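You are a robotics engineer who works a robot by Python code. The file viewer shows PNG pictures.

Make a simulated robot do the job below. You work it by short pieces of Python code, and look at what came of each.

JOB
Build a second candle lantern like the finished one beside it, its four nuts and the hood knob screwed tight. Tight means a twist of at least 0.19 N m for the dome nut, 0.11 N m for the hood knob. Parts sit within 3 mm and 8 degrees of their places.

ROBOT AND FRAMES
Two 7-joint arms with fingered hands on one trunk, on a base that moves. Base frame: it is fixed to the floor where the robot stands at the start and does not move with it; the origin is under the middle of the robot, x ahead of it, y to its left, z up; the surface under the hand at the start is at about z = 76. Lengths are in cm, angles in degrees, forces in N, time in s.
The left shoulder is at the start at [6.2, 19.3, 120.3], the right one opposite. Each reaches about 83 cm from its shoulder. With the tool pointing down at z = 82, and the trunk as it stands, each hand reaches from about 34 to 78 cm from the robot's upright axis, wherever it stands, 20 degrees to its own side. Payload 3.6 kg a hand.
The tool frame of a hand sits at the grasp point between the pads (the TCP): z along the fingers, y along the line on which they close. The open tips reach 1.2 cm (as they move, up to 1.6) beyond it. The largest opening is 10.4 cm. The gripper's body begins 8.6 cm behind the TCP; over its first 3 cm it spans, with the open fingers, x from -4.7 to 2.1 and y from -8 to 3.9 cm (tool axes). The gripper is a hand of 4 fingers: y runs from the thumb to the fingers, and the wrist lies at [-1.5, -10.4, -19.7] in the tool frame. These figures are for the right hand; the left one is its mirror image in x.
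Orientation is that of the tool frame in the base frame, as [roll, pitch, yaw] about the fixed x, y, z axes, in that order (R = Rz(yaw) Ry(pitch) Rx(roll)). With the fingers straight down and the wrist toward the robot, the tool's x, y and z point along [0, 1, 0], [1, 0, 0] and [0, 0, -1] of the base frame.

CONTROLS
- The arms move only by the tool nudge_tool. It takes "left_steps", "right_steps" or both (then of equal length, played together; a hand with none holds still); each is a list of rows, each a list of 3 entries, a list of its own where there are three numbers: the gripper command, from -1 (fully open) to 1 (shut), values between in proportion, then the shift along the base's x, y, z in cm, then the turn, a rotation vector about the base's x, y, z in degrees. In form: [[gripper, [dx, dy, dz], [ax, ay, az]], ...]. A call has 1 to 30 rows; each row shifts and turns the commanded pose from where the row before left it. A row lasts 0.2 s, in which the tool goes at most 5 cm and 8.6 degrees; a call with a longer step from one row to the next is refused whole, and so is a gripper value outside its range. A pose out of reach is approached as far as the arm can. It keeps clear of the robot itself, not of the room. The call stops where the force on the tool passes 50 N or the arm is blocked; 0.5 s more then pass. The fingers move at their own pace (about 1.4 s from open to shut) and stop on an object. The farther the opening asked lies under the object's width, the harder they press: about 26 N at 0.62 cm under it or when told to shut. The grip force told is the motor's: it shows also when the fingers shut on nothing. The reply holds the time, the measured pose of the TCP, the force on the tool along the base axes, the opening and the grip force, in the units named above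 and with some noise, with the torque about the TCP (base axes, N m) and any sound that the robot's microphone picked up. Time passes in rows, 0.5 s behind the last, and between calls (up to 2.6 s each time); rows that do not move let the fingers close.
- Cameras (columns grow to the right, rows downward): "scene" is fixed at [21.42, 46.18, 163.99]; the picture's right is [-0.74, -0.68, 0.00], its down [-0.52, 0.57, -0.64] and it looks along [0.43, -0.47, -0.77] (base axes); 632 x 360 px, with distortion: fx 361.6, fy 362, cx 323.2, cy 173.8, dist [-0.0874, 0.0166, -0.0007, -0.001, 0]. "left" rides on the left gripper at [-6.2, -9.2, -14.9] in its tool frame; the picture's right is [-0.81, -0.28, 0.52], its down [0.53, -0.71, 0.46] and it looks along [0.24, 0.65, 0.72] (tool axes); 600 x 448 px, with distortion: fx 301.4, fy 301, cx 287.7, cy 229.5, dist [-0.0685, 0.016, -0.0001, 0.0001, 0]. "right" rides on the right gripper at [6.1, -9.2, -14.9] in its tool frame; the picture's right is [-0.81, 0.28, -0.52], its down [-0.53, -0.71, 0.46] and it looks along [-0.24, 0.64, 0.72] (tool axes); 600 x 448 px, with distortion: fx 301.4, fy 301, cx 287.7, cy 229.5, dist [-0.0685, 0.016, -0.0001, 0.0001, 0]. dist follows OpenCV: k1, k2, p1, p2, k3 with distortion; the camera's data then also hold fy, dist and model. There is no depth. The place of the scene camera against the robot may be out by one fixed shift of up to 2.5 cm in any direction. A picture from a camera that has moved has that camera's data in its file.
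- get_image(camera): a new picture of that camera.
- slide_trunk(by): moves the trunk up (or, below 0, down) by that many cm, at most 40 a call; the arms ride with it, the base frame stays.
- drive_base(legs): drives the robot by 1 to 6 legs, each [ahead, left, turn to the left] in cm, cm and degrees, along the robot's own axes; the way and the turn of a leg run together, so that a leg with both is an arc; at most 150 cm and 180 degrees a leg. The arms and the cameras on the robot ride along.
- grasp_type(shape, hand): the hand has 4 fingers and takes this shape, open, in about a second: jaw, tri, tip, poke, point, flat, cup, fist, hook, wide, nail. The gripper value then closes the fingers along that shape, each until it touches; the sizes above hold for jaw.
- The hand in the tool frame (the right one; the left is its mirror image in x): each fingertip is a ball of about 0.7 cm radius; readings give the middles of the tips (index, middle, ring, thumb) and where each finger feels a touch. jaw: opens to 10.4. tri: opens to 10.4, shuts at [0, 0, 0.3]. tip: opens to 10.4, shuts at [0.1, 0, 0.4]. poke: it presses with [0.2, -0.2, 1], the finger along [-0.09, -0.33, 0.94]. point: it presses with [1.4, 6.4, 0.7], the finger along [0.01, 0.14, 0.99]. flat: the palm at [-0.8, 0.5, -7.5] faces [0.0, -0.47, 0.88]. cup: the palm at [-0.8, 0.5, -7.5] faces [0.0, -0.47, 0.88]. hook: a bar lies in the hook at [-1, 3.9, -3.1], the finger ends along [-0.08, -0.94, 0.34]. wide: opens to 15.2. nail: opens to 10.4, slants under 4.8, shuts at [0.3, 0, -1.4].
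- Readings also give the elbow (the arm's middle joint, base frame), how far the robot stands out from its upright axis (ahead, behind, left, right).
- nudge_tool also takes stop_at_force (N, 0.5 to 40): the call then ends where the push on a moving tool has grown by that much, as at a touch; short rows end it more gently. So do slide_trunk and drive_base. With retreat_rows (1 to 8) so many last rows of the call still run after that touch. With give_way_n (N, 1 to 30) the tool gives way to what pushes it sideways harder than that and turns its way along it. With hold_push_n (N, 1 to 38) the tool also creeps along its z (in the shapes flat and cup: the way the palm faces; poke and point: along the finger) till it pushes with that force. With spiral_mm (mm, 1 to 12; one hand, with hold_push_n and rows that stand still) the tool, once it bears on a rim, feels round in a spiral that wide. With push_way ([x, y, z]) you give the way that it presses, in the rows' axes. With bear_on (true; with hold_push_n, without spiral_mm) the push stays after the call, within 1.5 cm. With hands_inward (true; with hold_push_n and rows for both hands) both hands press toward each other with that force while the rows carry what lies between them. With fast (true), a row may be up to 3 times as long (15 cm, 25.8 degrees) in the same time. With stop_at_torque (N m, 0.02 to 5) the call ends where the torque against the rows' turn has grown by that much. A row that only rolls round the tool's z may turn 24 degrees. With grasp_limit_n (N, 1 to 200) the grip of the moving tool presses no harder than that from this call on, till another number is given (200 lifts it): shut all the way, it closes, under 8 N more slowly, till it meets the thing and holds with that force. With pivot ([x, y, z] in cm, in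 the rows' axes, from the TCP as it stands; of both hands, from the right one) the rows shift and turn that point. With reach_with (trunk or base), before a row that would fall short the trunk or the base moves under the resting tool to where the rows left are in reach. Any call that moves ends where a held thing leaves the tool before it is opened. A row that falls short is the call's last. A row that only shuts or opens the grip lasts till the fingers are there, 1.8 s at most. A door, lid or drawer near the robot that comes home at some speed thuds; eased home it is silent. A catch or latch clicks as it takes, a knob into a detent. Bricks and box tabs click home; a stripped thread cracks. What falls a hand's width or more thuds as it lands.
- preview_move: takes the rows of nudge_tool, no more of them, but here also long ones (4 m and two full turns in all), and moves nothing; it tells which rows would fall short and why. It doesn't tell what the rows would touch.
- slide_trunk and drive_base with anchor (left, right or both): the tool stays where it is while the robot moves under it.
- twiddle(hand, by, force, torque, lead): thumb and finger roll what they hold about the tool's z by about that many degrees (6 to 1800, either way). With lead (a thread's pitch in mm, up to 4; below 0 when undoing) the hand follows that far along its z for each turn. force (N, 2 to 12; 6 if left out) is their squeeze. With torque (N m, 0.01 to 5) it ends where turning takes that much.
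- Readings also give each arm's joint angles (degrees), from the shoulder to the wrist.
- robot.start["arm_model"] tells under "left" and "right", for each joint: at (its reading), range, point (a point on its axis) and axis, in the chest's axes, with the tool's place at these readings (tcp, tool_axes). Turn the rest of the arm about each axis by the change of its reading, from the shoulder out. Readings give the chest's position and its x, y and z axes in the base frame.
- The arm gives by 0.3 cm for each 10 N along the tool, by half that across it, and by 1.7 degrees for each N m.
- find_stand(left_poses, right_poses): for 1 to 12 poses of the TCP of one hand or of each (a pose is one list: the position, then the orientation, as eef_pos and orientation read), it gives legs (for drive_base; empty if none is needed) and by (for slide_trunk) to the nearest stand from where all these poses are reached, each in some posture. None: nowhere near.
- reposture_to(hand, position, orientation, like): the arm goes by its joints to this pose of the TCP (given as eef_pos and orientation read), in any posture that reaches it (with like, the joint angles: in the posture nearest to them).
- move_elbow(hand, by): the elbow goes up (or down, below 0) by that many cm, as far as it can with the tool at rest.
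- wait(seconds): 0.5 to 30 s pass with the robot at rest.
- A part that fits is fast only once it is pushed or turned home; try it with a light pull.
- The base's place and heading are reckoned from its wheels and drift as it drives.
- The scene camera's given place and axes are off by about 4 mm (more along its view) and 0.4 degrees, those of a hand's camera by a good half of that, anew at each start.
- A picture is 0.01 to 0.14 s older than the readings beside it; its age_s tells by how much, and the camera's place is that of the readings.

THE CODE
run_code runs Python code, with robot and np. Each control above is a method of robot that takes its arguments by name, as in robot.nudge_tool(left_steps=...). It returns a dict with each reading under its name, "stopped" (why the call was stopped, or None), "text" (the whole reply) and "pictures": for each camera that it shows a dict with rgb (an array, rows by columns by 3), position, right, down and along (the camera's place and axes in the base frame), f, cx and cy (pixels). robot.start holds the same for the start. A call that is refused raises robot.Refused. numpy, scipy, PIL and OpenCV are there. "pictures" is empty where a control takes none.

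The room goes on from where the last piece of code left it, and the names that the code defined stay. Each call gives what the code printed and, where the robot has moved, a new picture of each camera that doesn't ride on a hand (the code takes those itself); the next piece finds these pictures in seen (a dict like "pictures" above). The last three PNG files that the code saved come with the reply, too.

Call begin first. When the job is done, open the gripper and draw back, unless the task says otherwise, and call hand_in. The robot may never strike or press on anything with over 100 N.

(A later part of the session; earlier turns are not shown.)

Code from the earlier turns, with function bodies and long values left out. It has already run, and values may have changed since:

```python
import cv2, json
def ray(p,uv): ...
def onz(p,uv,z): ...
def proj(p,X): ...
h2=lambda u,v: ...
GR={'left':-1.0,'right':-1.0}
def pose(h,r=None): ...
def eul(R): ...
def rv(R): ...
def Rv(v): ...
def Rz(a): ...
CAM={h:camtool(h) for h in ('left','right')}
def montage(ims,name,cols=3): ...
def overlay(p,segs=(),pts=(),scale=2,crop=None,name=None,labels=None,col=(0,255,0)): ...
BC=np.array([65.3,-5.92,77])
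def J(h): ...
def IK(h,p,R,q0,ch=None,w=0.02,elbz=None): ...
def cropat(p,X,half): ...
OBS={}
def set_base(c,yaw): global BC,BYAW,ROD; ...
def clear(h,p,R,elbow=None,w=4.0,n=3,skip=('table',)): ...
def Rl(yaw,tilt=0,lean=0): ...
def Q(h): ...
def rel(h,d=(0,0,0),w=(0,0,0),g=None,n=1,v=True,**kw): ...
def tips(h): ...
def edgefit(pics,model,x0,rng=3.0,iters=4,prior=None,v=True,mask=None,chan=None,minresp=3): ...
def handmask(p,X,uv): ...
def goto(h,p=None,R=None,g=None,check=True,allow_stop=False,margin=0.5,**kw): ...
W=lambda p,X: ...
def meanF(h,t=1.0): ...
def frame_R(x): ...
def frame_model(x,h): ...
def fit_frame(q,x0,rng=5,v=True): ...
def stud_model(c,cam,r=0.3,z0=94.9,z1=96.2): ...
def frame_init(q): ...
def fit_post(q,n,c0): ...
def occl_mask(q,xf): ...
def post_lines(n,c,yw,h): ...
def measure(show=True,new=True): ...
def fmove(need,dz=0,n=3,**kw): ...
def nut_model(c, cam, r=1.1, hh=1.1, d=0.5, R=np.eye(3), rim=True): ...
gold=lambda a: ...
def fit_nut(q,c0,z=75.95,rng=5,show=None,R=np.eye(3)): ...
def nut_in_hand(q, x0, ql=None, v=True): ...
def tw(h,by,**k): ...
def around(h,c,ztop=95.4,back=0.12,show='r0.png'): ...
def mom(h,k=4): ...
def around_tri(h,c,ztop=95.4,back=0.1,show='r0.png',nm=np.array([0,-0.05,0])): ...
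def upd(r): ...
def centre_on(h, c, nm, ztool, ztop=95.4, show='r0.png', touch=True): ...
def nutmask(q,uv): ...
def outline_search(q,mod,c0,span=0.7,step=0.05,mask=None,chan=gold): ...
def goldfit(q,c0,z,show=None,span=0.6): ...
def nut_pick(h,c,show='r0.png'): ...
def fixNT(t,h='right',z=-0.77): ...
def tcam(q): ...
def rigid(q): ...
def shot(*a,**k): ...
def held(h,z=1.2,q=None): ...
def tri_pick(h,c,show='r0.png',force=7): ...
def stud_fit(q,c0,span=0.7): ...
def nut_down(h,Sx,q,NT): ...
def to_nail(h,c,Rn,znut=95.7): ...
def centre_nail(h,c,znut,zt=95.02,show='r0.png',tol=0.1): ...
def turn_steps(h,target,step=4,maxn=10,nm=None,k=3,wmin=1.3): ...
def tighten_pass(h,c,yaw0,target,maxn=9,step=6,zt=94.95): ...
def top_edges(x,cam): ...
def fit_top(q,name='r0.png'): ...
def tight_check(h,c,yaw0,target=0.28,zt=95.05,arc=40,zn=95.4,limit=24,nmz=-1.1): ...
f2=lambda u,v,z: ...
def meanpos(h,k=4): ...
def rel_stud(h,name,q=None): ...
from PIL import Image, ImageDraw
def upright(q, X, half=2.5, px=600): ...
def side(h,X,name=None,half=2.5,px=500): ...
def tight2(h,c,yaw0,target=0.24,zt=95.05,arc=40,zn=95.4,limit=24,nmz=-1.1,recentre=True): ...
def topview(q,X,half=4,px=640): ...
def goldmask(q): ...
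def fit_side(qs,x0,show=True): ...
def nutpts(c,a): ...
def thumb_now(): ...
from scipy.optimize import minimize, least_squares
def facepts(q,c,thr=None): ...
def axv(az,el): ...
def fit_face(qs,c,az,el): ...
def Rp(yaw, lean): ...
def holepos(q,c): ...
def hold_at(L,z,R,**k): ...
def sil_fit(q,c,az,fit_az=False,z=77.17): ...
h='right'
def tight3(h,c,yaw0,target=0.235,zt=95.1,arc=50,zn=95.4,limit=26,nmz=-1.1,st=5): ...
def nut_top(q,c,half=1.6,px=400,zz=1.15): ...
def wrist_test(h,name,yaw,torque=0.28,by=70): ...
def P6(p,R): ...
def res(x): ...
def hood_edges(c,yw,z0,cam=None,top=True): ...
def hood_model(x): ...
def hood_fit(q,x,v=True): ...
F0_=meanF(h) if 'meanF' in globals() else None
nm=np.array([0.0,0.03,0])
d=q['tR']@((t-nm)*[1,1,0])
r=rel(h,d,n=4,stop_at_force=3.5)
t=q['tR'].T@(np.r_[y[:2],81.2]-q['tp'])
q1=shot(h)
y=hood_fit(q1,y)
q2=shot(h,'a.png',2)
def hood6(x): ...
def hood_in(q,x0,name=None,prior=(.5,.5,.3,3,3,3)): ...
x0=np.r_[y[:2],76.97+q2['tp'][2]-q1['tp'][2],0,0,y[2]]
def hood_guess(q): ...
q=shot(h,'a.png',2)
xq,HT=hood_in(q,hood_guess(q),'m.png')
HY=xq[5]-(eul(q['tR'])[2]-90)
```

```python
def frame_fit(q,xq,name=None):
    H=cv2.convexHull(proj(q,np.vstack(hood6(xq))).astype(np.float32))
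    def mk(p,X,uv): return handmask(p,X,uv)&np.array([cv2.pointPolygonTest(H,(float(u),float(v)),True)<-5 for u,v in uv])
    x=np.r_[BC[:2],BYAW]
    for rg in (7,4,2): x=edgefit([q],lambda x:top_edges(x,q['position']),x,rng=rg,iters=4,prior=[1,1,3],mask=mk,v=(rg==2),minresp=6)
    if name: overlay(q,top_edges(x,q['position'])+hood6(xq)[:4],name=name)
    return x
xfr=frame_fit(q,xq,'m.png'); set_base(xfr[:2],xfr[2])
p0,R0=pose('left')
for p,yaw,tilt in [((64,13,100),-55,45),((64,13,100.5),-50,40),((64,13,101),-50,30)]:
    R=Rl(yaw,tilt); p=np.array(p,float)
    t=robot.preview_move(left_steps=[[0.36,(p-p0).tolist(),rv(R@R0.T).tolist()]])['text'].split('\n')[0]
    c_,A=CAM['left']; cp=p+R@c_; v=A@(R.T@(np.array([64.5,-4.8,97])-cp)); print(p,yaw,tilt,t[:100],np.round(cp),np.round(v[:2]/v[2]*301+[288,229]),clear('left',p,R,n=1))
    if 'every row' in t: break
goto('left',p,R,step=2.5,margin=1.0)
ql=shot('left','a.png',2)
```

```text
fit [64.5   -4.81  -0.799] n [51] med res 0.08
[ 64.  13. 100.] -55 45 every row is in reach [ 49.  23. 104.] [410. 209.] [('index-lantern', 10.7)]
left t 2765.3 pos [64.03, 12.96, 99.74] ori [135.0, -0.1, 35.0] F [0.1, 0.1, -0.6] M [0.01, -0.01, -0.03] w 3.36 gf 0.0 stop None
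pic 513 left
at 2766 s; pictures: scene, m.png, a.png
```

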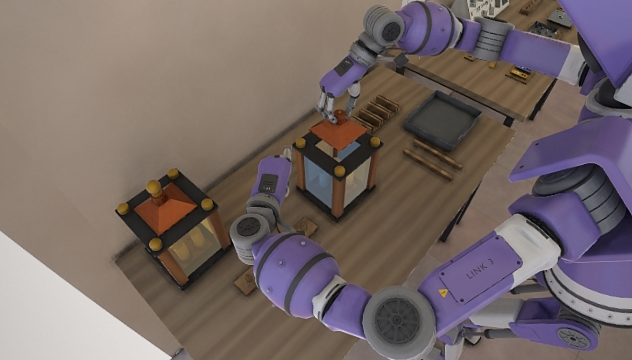

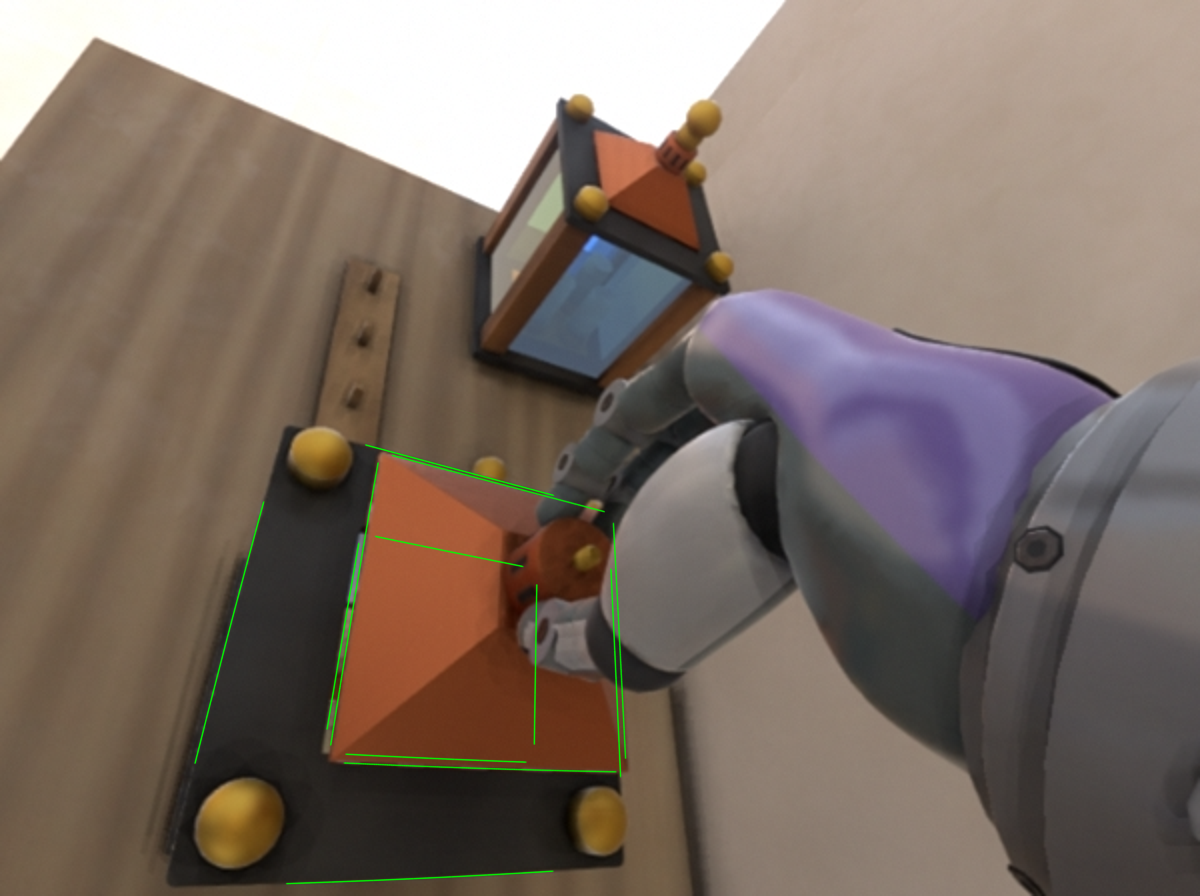

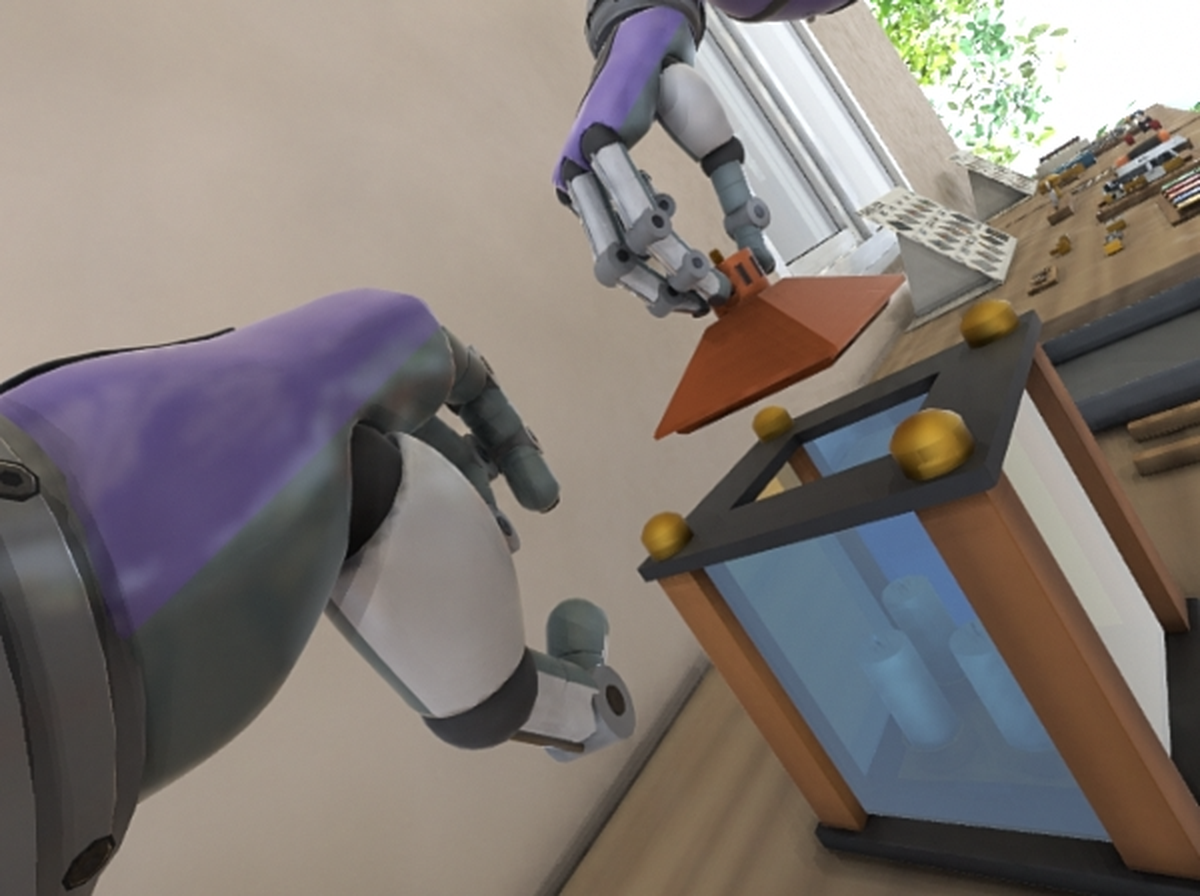

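```python
def hood_err():
    global xq,HT,HY
    q=shot(h); xq,HT=hood_in(q,hood_guess(q)); HY=xq[5]-(eul(q['tR'])[2]-90); xf_=frame_fit(q,xq)
    e=np.r_[xf_[:2]-xq[:2],xf_[2]-xq[5]]; print('err',np.round(e,2)); return e,q
e=np.r_[xfr[:2]-xq[:2],xfr[2]-xq[5]]
rel(h,(e[0],e[1],97.0-xq[2]),(0,0,e[2]),n=6,stop_at_force=3.5)
for it in range(3):
    e,q=hood_err()
    if np.linalg.norm(e[:2])<0.09 and abs(e[2])<0.7: break
    rel(h,(e[0]*0.8,e[1]*0.8,0),(0,0,e[2]*0.8),n=2,v=False)
I=side('left',np.r_[BC[:2],96.5],'m.png',half=8,px=1000)
```

```text
right t 2768.2 pos [64.47, -4.83, 101.91] ori [-180.0, 0.6, 159.6] F [0.5, -0.2, -2.2] M [-0.02, -0.02, 0.0] w 2.41 gf 8.9 stop None
pic 514 right
hood [64.57 -4.92 97.21  0.55 -1.94 -1.23] in tool [-0.06 -0.04  4.72] rel yaw -70.8
fit [64.416 -4.865 -0.766] n [72] med res 0.1
err [-0.15  0.05  0.47]
pic 515 right
hood [64.53 -4.88 97.34  0.74 -2.4  -0.14] in tool [-0.12 -0.04  4.69] rel yaw -70.2
fit [64.479 -4.842 -0.867] n [76] med res 0.21
err [-0.05  0.04 -0.73]
pic 516 right
hood [64.54 -4.73 97.25  0.69 -2.32 -0.64] in tool [-0.12 -0.04  4.68] rel yaw -70.2
fit [64.489 -4.825 -0.833] n [64] med res 0.11
err [-0.05 -0.09 -0.2 ]
pic 517 left
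at 2772 s; pictures: scene, m.png
```

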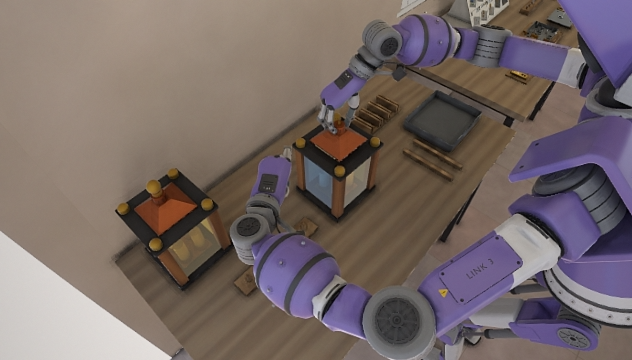

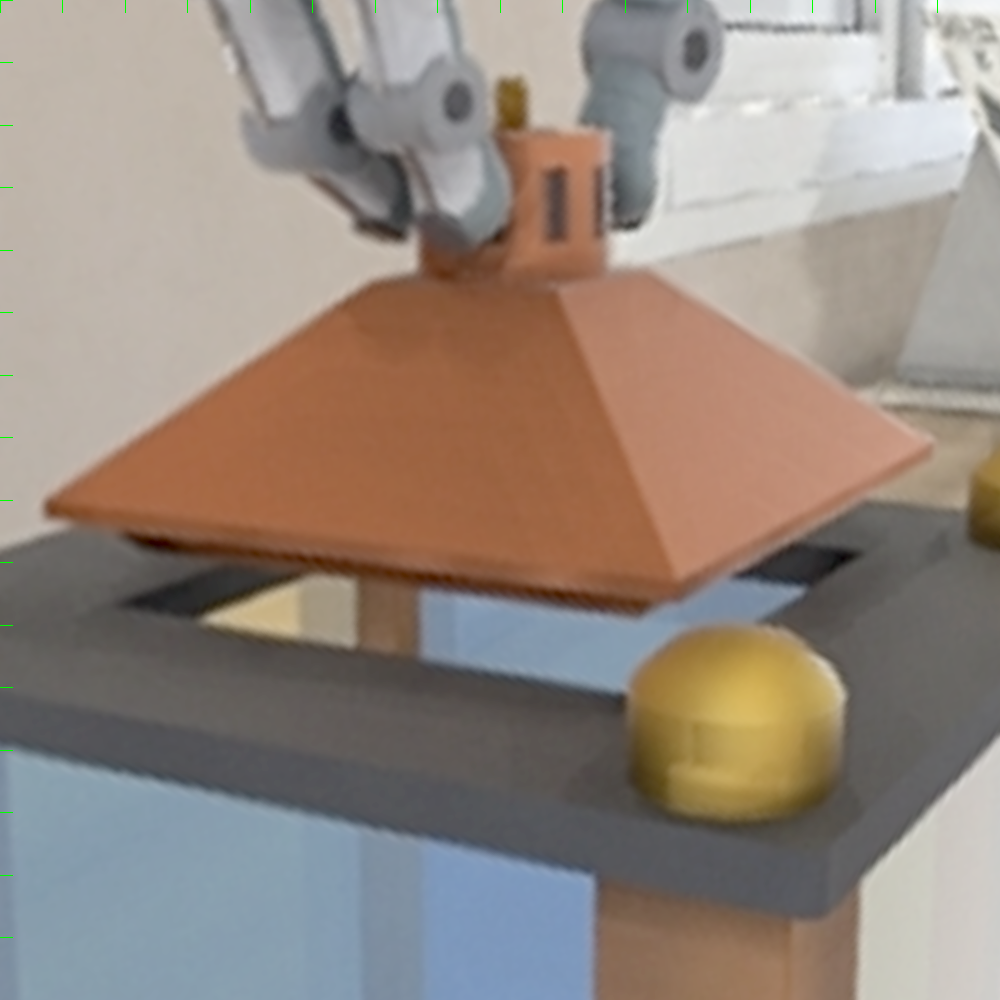

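```python
rel(h,(-0.04,-0.06,-2.1),n=14,stop_at_force=3.5); tips(h); print(meanF(h))
e,q=hood_err()
I=side('left',np.r_[BC[:2],96.5],'m.png',half=8,px=1000)
```

```text
right t 2774.7 pos [64.31, -4.84, 100.84] ori [-179.9, 0.4, 159.6] F [0.5, -0.2, -0.1] M [-0.01, -0.02, 0.0] w 2.04 gf 8.9 stop stopped in row 11 (right hand): the force on the tool changed by as much as was asked; the commanded pose now lies on the row's line, as far along as the tool got
  tips [[0.8, 1.65, 0.44], [-0.89, 1.7, 0.46], [-2.49, -0.37, -6.47], [0.03, -1.76, 0.31]] touch [[0.62, 1.29, 0.44], [-0.75, 1.37, 0.39], None, [0.04, -1.44, 0.26]] sound []
meanF [1.02, -0.26, -0.37] M [0.0, 0.02, 0.04] w 2.04 gf 8.6
[ 1.02 -0.26 -0.37]
pic 518 right
hood [64.32 -4.82 96.04  0.97  0.12 -0.56] in tool [ 0.01 -0.03  4.78] rel yaw -70.2
fit [64.407 -4.815 -1.341] n [82] med res 0.31
err [ 0.08  0.01 -0.78]
pic 519 left
at 2777 s; pictures: scene, m.png
```

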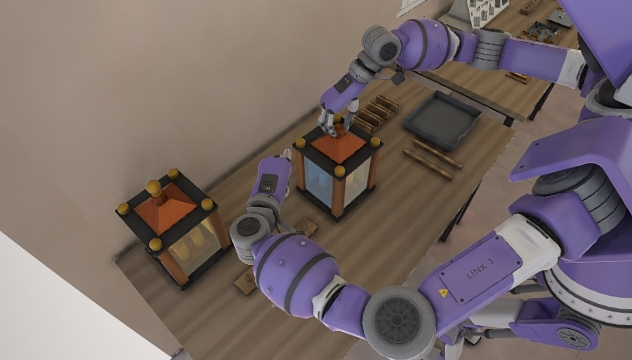

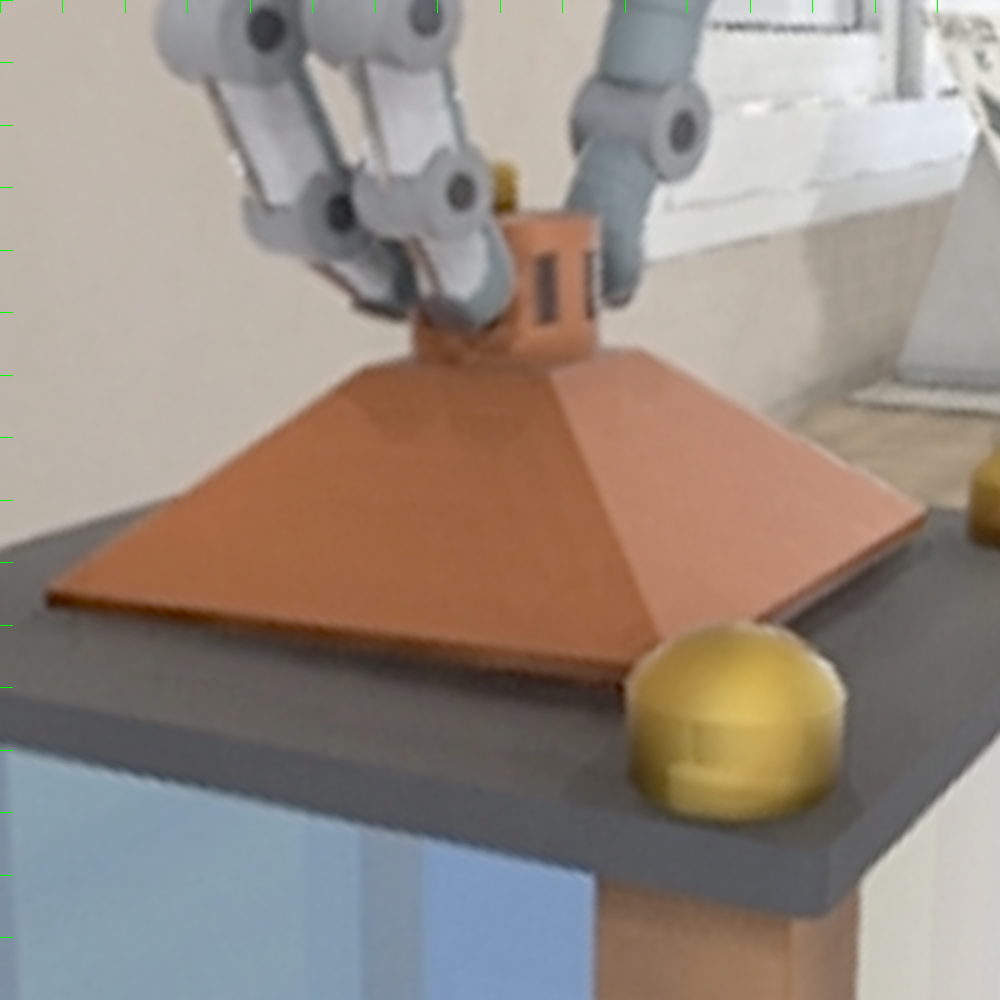

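```python
rel(h,(0.15,0.0,0),(0,0,-0.5),n=6,hold_push_n=2); tips(h); print(meanF(h))
e,q=hood_err()
I=side('left',np.r_[BC[:2],96.5],'m.png',half=8,px=1000)
```

```text
right t 2778.0 pos [64.3, -4.78, 100.62] ori [179.9, 0.5, 159.1] F [-0.1, 0.2, 1.8] M [0.04, -0.05, 0.01] w 1.97 gf 9.0 stop None
  tips [[0.86, 1.37, 0.37], [-0.83, 1.71, 0.32], [-2.49, -0.37, -6.47], [0.03, -1.76, 0.31]] touch [[0.71, 1.23, 0.4], [-0.4, 1.36, 1.17], None, [-0.02, -1.49, 0.29]] sound []
meanF [-0.18, 0.03, 2.16] M [0.06, -0.1, -0.01] w 1.94 gf 9.0
[-0.18  0.03  2.16]
pic 520 right
hood [64.41 -4.84 95.76  1.22 -1.74 -0.99] in tool [-0.1  -0.03  4.84] rel yaw -70.1
fit [64.383 -4.824 -1.072] n [71] med res 0.16
err [-0.03  0.01 -0.08]
pic 521 left
at 2780 s; pictures: scene, m.png
```

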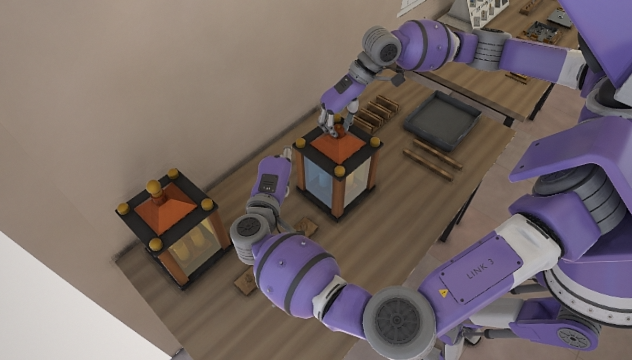

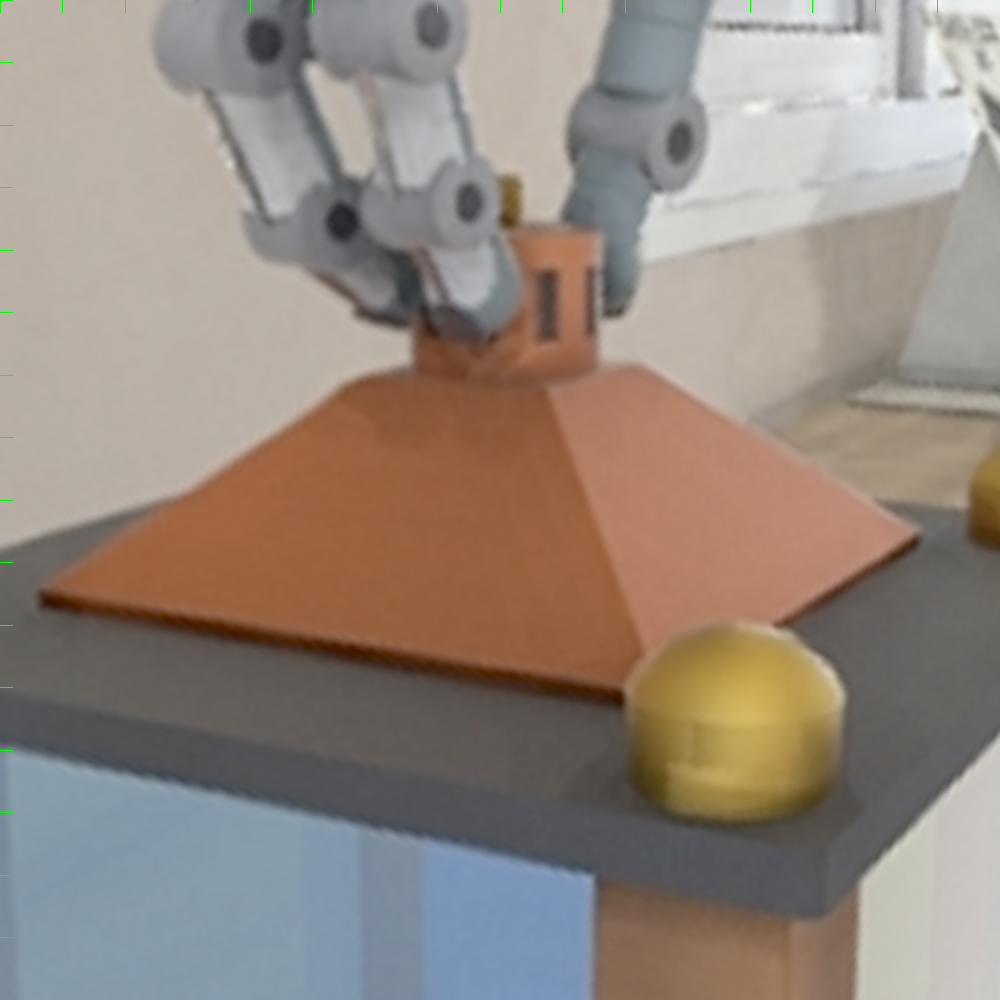

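```python
rel(h,g=0.05,n=1); rel(h,n=2,v=False); rel(h,(0,0,4.5),n=4,stop_at_force=4)
OBS['hoodtop']=(np.array([62.8,-6.4,95]),np.array([66,-3.2,102])); HOODON=True
p0,R0=pose(h)
goto(h,(66,-17,104),Rl(70,20),step=2.5)
for p,yaw,tilt in [((67,-19,99.5),70,45),((67,-19,100),60,40),((67,-19,101),60,30)]:
    R=Rl(yaw,tilt); p=np.array(p,float); p0,R0=pose(h)
    t=robot.preview_move(right_steps=[[0.05,(p-p0).tolist(),rv(R@R0.T).tolist()]])['text'].split('\n')[0]
    print(p,t[:100],clear(h,p,R,n=1))
    if 'every row' in t: break
goto(h,p,R,step=2.5,margin=1.0)
I1=side('left',np.r_[BC[:2],96.5],half=9,px=800); I2=side('right',np.r_[BC[:2],96.5],half=9,px=800)
montage([np.array(I1),np.array(I2)],name='m.png')
```

```text
right t 2781.6 pos [64.39, -4.73, 100.55] ori [-179.9, 0.4, 159.2] F [0.1, -0.3, 0.2] M [0.04, 0.01, 0.04] w 4.9 gf 0.0 stop None
right t 2784.3 pos [64.33, -4.77, 104.92] ori [-179.9, 0.4, 159.2] F [0.4, 0.4, 0.4] M [-0.01, 0.01, 0.0] w 4.9 gf 0.0 stop None
right t 2786.4 pos [66.05, -16.86, 104.12] ori [160.3, -0.2, 159.8] F [0.8, -0.1, 0.1] M [0.04, 0.02, -0.01] w 4.89 gf 0.1 stop None
[ 67.  -19.   99.5] every row is in reach [('index-nutFR', 7.2)]
right t 2788.2 pos [66.86, -19.22, 99.33] ori [134.5, -0.1, 160.1] F [0.7, 0.0, 0.6] M [0.06, 0.0, 0.02] w 4.89 gf 0.2 stop None
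pic 522 left
pic 523 right
at 2789 s; pictures: scene
```

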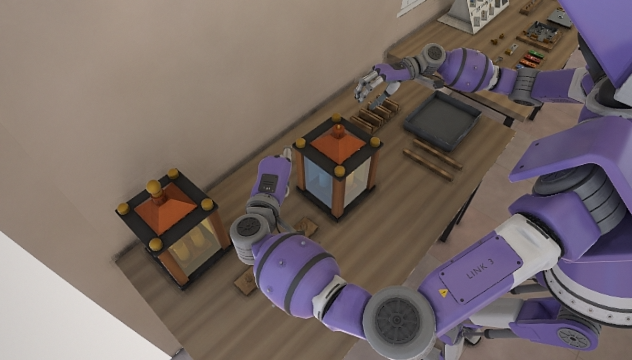

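```python
Image.fromarray(np.hstack([np.array(I1),np.array(I2)])).save('m2.png')
qr=shot('right','a.png',2)
```

```text
pic 524 right
at 2790 s; pictures: scene, m2.png, a.png
```

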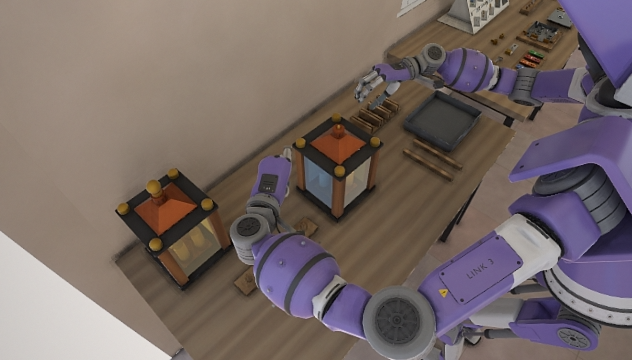

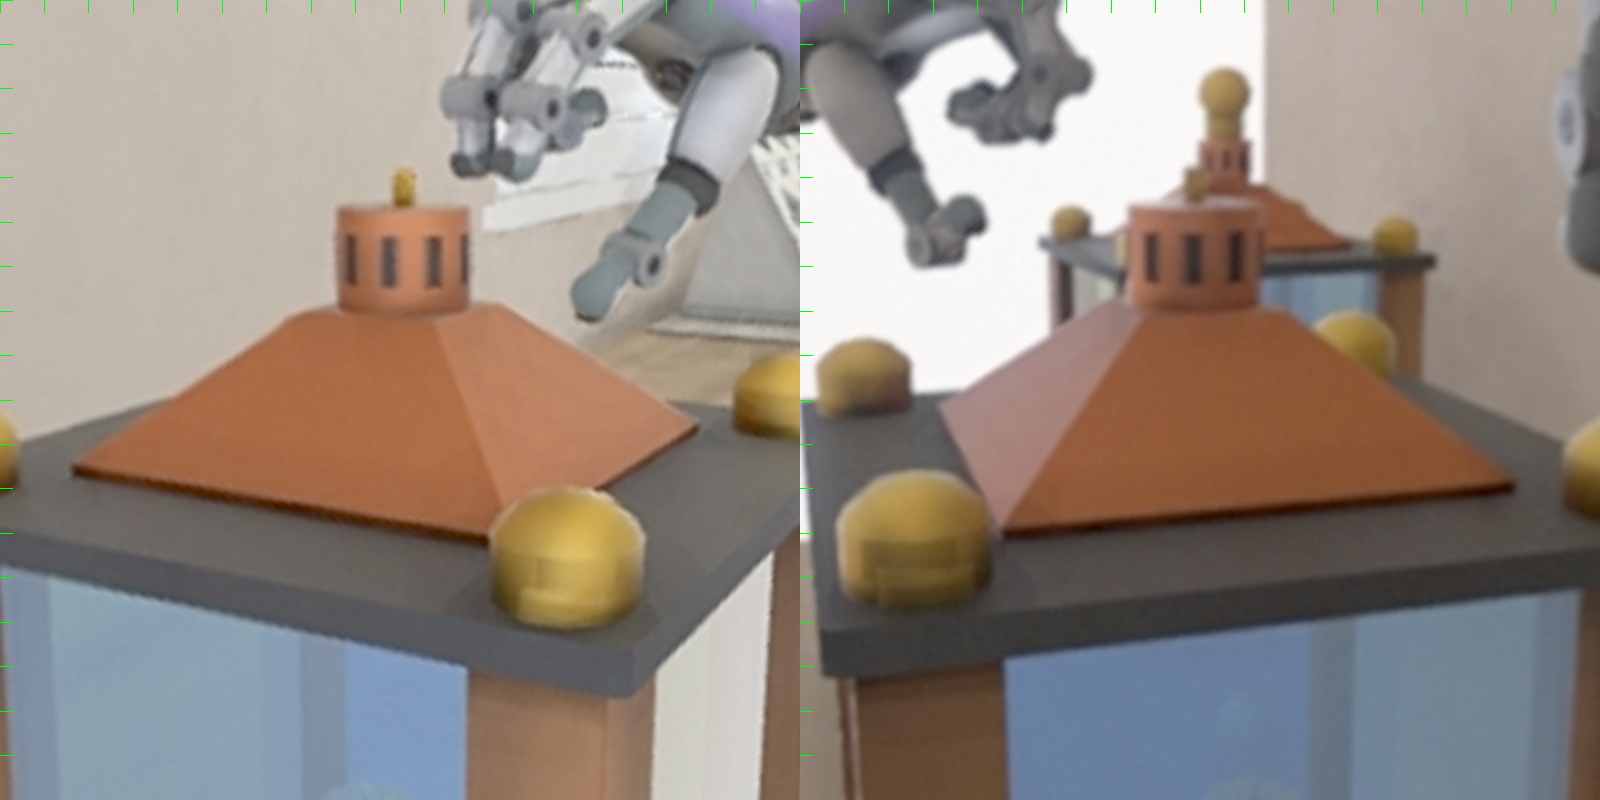

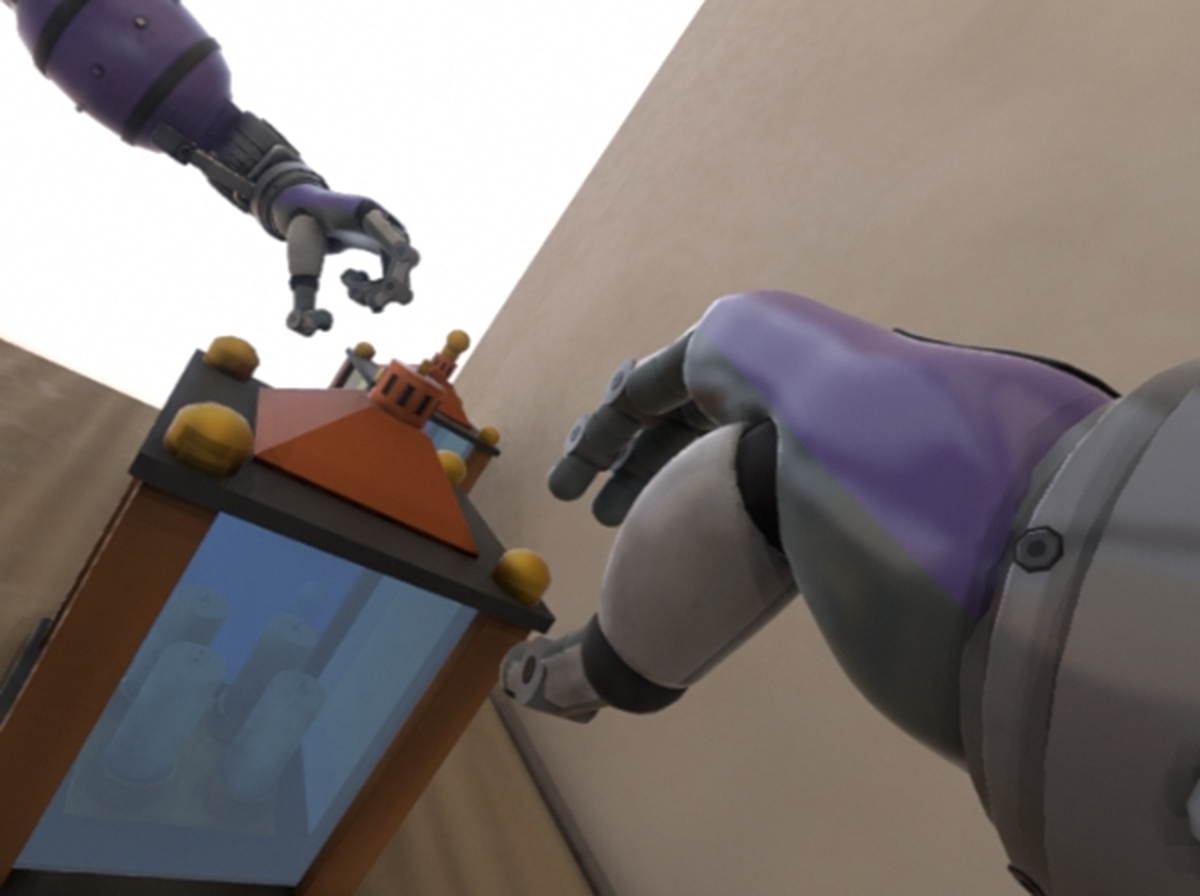

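```python
h='left'
goto(h,(68,14,99),Rl(-35,15),step=3)
upd(robot.grasp_type(shape='tri',hand=h)); GR[h]=-1; rel(h,g=0.1,n=1,v=False)
goto(h,(73,17,86),Rl(-30,25),step=2.5); J(h)
ka=shot(h,'a.png',2)
goto(h,(73.5,17.5,85),Rl(-30,0),step=2.5); J(h)
kb=shot(h,'b.png',2)
K=np.array([73.5,13.7,78.0])
im,_,_=upright(ka,K,half=3.5,px=700); Image.fromarray(im).save('m2.png')
```

```text
left t 2791.7 pos [67.99, 13.97, 99.0] ori [165.1, 0.0, 55.0] F [-0.6, 0.2, 0.3] M [-0.01, 0.02, 0.0] w 3.36 gf 0.0 stop None
left t 2796.7 pos [73.19, 16.93, 86.12] ori [155.1, -0.1, 59.7] F [-0.6, 0.7, -0.9] M [-0.03, -0.01, 0.01] w 4.57 gf 0.1 stop None
  J [66.6, 51.2, -48.2, 54.9, 126.7, -35.4, -73.4] elbow [31.14, 22.46, 107.77]
pic 525 left
left t 2799.0 pos [73.43, 17.51, 85.03] ori [179.9, -0.3, 60.5] F [0.2, 0.1, 0.8] M [0.0, 0.0, 0.02] w 4.57 gf 0.0 stop None
  J [86.8, 44.4, -69.8, 43.3, 102.6, -47.8, -46.0] elbow [37.13, 19.24, 111.67]
pic 526 left
at 2799 s; pictures: scene, a.png, b.png, m2.png
```

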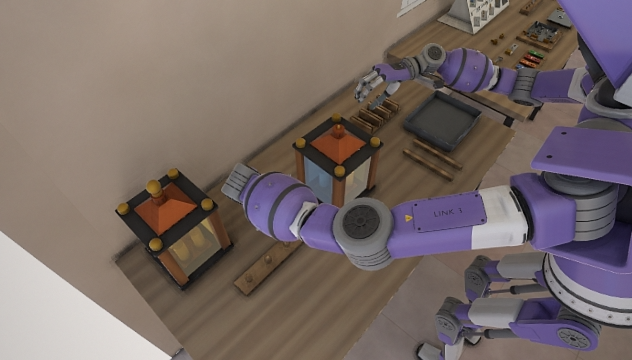

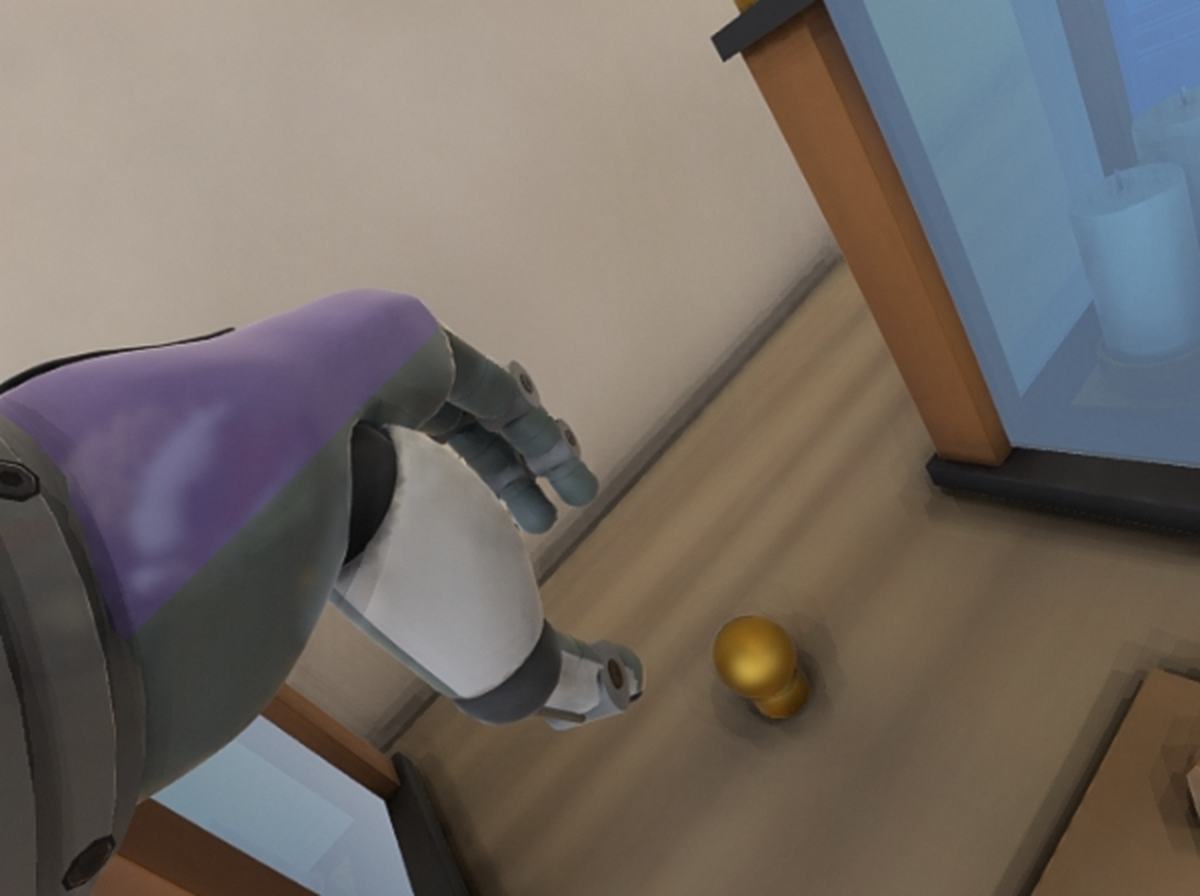

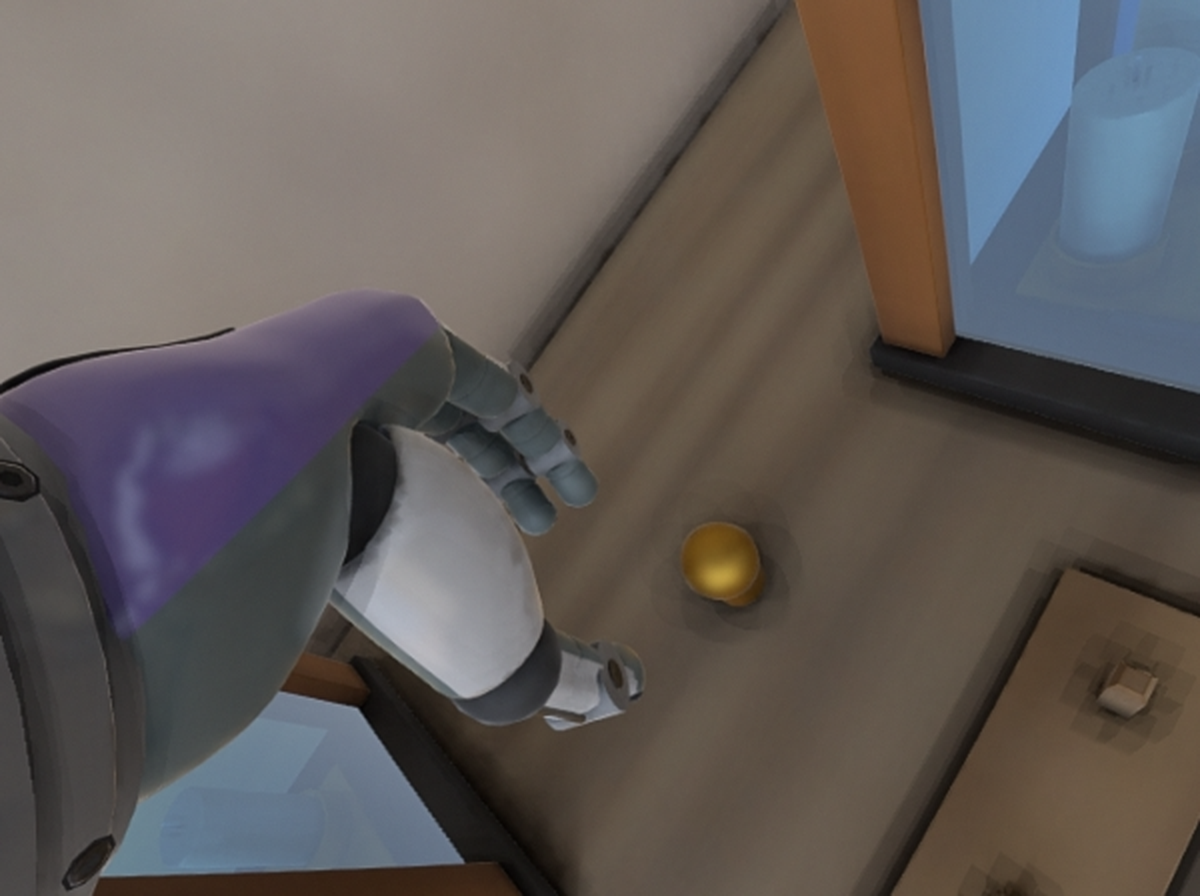

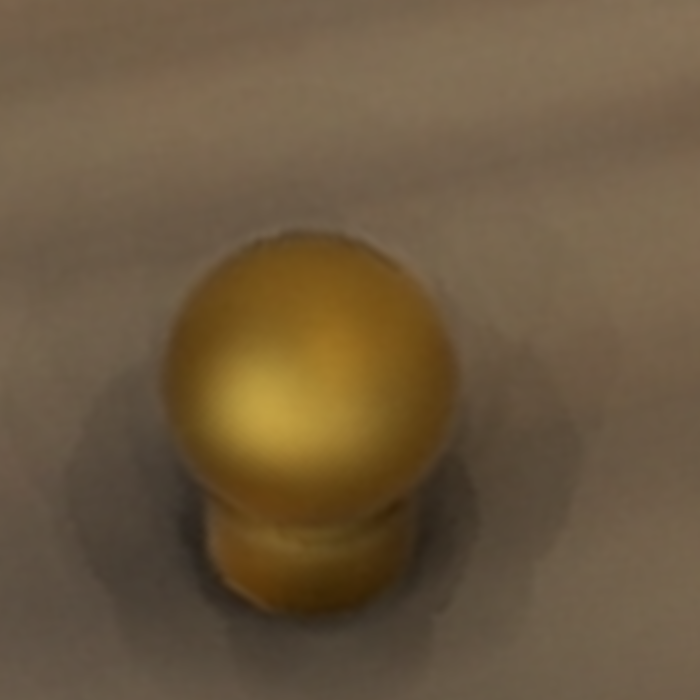

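```python
def ball_sil(c,r,cam,n=40):
    d=np.array(c)-np.array(cam); L=np.linalg.norm(d); d/=L; e1=np.cross(d,[0,0,1.]); e1/=np.linalg.norm(e1); e2=np.cross(d,e1)
    th=np.linspace(0,2*np.pi,n+1); rr=r*np.sqrt(1-(r/L)**2); cc=np.array(c)-d*r*r/L
    return cc+rr*(np.cos(th)[:,None]*e1+np.sin(th)[:,None]*e2)
def ball_pts(q,c,r,mask=None):
    # radial edge search in the gold channel
    from scipy.ndimage import map_coordinates
    G=gold(q['rgb'].astype(float)); G=G[...,0] if G.ndim==3 else G
    uv=proj(q,ball_sil(c,r,q['position'],48))[:-1]; c0=proj(q,[c])[0]; out=[]
    for p in uv:
        n_=(p-c0)/np.linalg.norm(p-c0); s=np.arange(-5,5.01,0.25); pr=map_coordinates(G,[p[1]+s*n_[1],p[0]+s*n_[0]],order=1)
        d=pr[:-6]-pr[6:]; j=d.argmax()
        if d[j]>4 and 0<j<len(d)-1: out.append(p+s[j+3]*n_)
    out=np.array(out)
    return out if mask is None else out[mask(out)]
def ball_fit(qs,c,r,fixr=False,fixz=None,mask=None):
    x=np.r_[c,r]
    for it in range(3):
        RR=[[ray(q,p) for p in ball_pts(q,x[:3],x[3],mask)] for q in qs]
        def res(y):
            o=[np.linalg.norm(np.cross(y[:3]-o_,d_/np.linalg.norm(d_)))-y[3] for rs in RR for o_,d_ in rs]
            if fixr: o.append((y[3]-r)*50)
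            if fixz is not None: o.append((y[2]-fixz)*50)
            return np.array(o)
        s=least_squares(res,x,loss='cauchy',f_scale=0.03); x=s.x
    return x,np.median(np.abs(s.fun)),[len(r_) for r_ in RR]
ca=onz(ka,h2(755,657),78.9); cb=onz(kb,h2(721,561),78.9); print(ca,cb)
xk,e,nn_=ball_fit([ka,kb],(ca+cb)/2,1.45); print(xk,e,nn_)
th=np.linspace(0,2*np.pi,40)
def knob_model(c,cam,rb=1.45,hb=2.9,rs=1.1): return [ball_sil(c,rb,cam),np.array(c)+np.c_[rs*np.cos(th),rs*np.sin(th),-hb+0*th]]
montage([overlay(q_,knob_model(xk[:3],q_['position'],xk[3],xk[2]-75.95),scale=7,crop=cropat(q_,xk[:3]-[0,0,1],40)) for q_ in (ka,kb)],name='m2.png',cols=2)
p0,R0=pose(h)
for yaw in (-60,-45,-30,-15,0,15):
    R=Rl(yaw); p=np.array([64.45,-4.8,103.0])
    t=robot.preview_move(left_steps=[[0.1,[0,0,22],[0,0,0]],[0.1,(p-p0+[0,0,-22+5]).tolist(),rv(R@R0.T).tolist()],[0.1,[0,0,-5],[0,0,0]]])['text'].split('\n')[0]
    q_,e1,e2,el=IK(h,p,R,Q(h),w=0.005); print(yaw,t[:100],np.round(q_))
```

```text
[72.32 14.46 78.9 ] [72.67 14.36 78.9 ]
[73.25 14.22 77.98  1.41] 0.02197575449141609 [48, 47]
-60 every row is in reach [102.  50. -72.  93.  95. -65. -21.]
-45 every row is in reach [100.  51. -70. 100.  83. -63.   1.]
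-30 every row is in reach [ 97.  51. -67. 106.  69. -68.  23.]
-15 every row is in reach [ 94.  48. -63. 110.  57. -77.  41.]
0 every row is in reach [ 93.  44. -62. 111.  49. -88.  57.]
15 every row is in reach [ 92.  40. -61. 111.  43. -99.  70.]
at 2799 s; pictures: scene, m2.png
```

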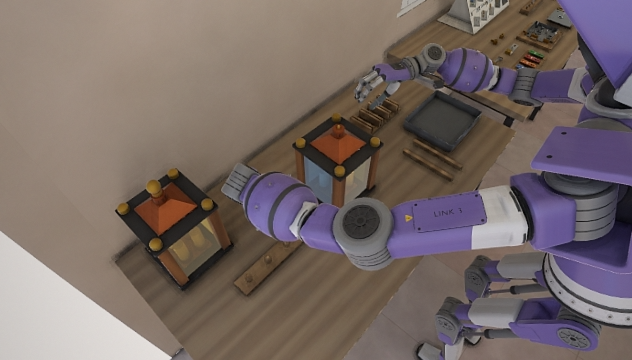

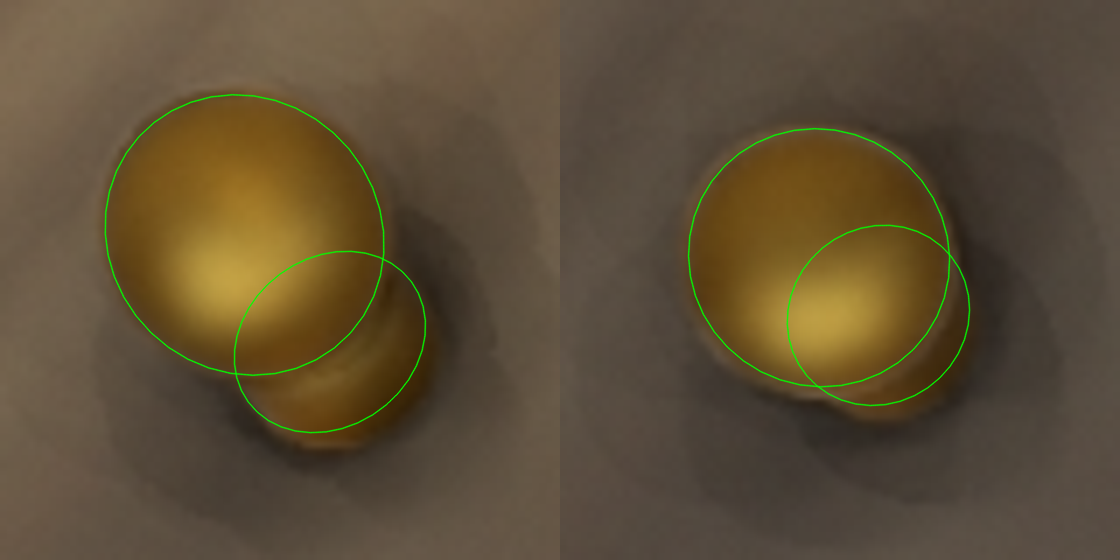

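```python
def knob_fit(q,x0,zt=75.95):
    cam=np.array(q['position'])
    def mod(x):
        c=np.array([x[0],x[1],zt+x[2]]); az=np.arctan2(cam[1]-x0[1],cam[0]-x0[0]); t=az+np.linspace(-1.2,1.2,16)
        return [ball_sil(c,x[3],cam,36),np.c_[x[0]+x[4]*np.cos(t),x[1]+x[4]*np.sin(t),zt+0*t]]
    x=edgefit([q],mod,x0,rng=2.5,iters=5,prior=[1,1,.5,.2,.1],minresp=1.5,chan=lambda a:np.concatenate([gold(a).reshape(a.shape[0],a.shape[1],1),a.mean(2,keepdims=True)],2))
    return x,mod(x)
ims=[]
for q_,c_ in ((ka,onz(ka,h2(755,657),78.6)),(kb,onz(kb,h2(721,561),78.6))):
    x,m=knob_fit(q_,np.r_[c_[:2],2.65,1.45,1.05]); ims.append(overlay(q_,m,scale=7,crop=cropat(q_,xk[:3]-[0,0,1],40)))
im,_,_=upright(qr,[81,36.3,103.5],half=4,px=560); ims.append(im)
montage(ims,name='m2.png')
```

```text
Traceback (most recent call last):
  File "code322", line 10, in <module>
    x,m=knob_fit(q_,np.r_[c_[:2],2.65,1.45,1.05]); ims.append(overlay(q_,m,scale=7,crop=cropat(q_,xk[:3]-[0,0,1],40)))
        ~~~~~~~~^^^^^^^^^^^^^^^^^^^^^^^^^^^^^^^^^
  File "code322", line 6, in knob_fit
    x=edgefit([q],mod,x0,rng=2.5,iters=5,prior=[1,1,.5,.2,.1],minresp=1.5,chan=lambda a:np.concatenate([gold(a).reshape(a.shape[0],a.shape[1],1),a.mean(2,keepdims=True)],2))
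  File "code35", line 21, in edgefit
    G=[gaussian_filter((chan(p['rgb'].astype(float)) if chan else p['rgb'].astype(float)).reshape(p['rgb'].shape[0],p['rgb'].shape[1],-1),(0.6,0.6,0)) for p in pics]
                        ~~~~^^^^^^^^^^^^^^^^^^^^^^^^
  File "code322", line 6, in <lambda>
    x=edgefit([q],mod,x0,rng=2.5,iters=5,prior=[1,1,.5,.2,.1],minresp=1.5,chan=lambda a:np.concatenate([gold(a).reshape(a.shape[0],a.shape[1],1),a.mean(2,keepdims=True)],2))
                                                                                                        ~~~~~~~~~~~~~~~^^^^^^^^^^^^^^^^^^^^^^^^^
ValueError: cannot reshape array of size 537600 into shape (448,600,1)
at 2799 s; pictures: none, as the robot has not moved
```

```python
def knob_fit(q,x0,zt=75.95):
    cam=np.array(q['position'])
    def mod(x):
        c=np.array([x[0],x[1],zt+x[2]]); az=np.arctan2(cam[1]-x0[1],cam[0]-x0[0]); t=az+np.linspace(-1.2,1.2,16)
        return [ball_sil(c,x[3],cam,36),np.c_[x[0]+x[4]*np.cos(t),x[1]+x[4]*np.sin(t),zt+0*t]]
    x=edgefit([q],mod,x0,rng=2.5,iters=5,prior=[1,1,.5,.2,.1],minresp=1.5,chan=gold)
    return x,mod(x)
ims=[]
for q_,c_ in ((ka,onz(ka,h2(755,657),78.6)),(kb,onz(kb,h2(721,561),78.6))):
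    x,m=knob_fit(q_,np.r_[c_[:2],2.65,1.45,1.05]); ims.append(overlay(q_,m,scale=7,crop=cropat(q_,xk[:3]-[0,0,1],40)))
im,_,_=upright(qr,[81,36.3,103.5],half=4,px=560); ims.append(im)
montage(ims,name='m2.png')
```

```text
fit [72.949 14.295  2.343  1.421  1.049] n [48] med res 0.13
fit [73.093 14.293  2.194  1.454  1.098] n [46] med res 0.17
at 2799 s; pictures: m2.png
```

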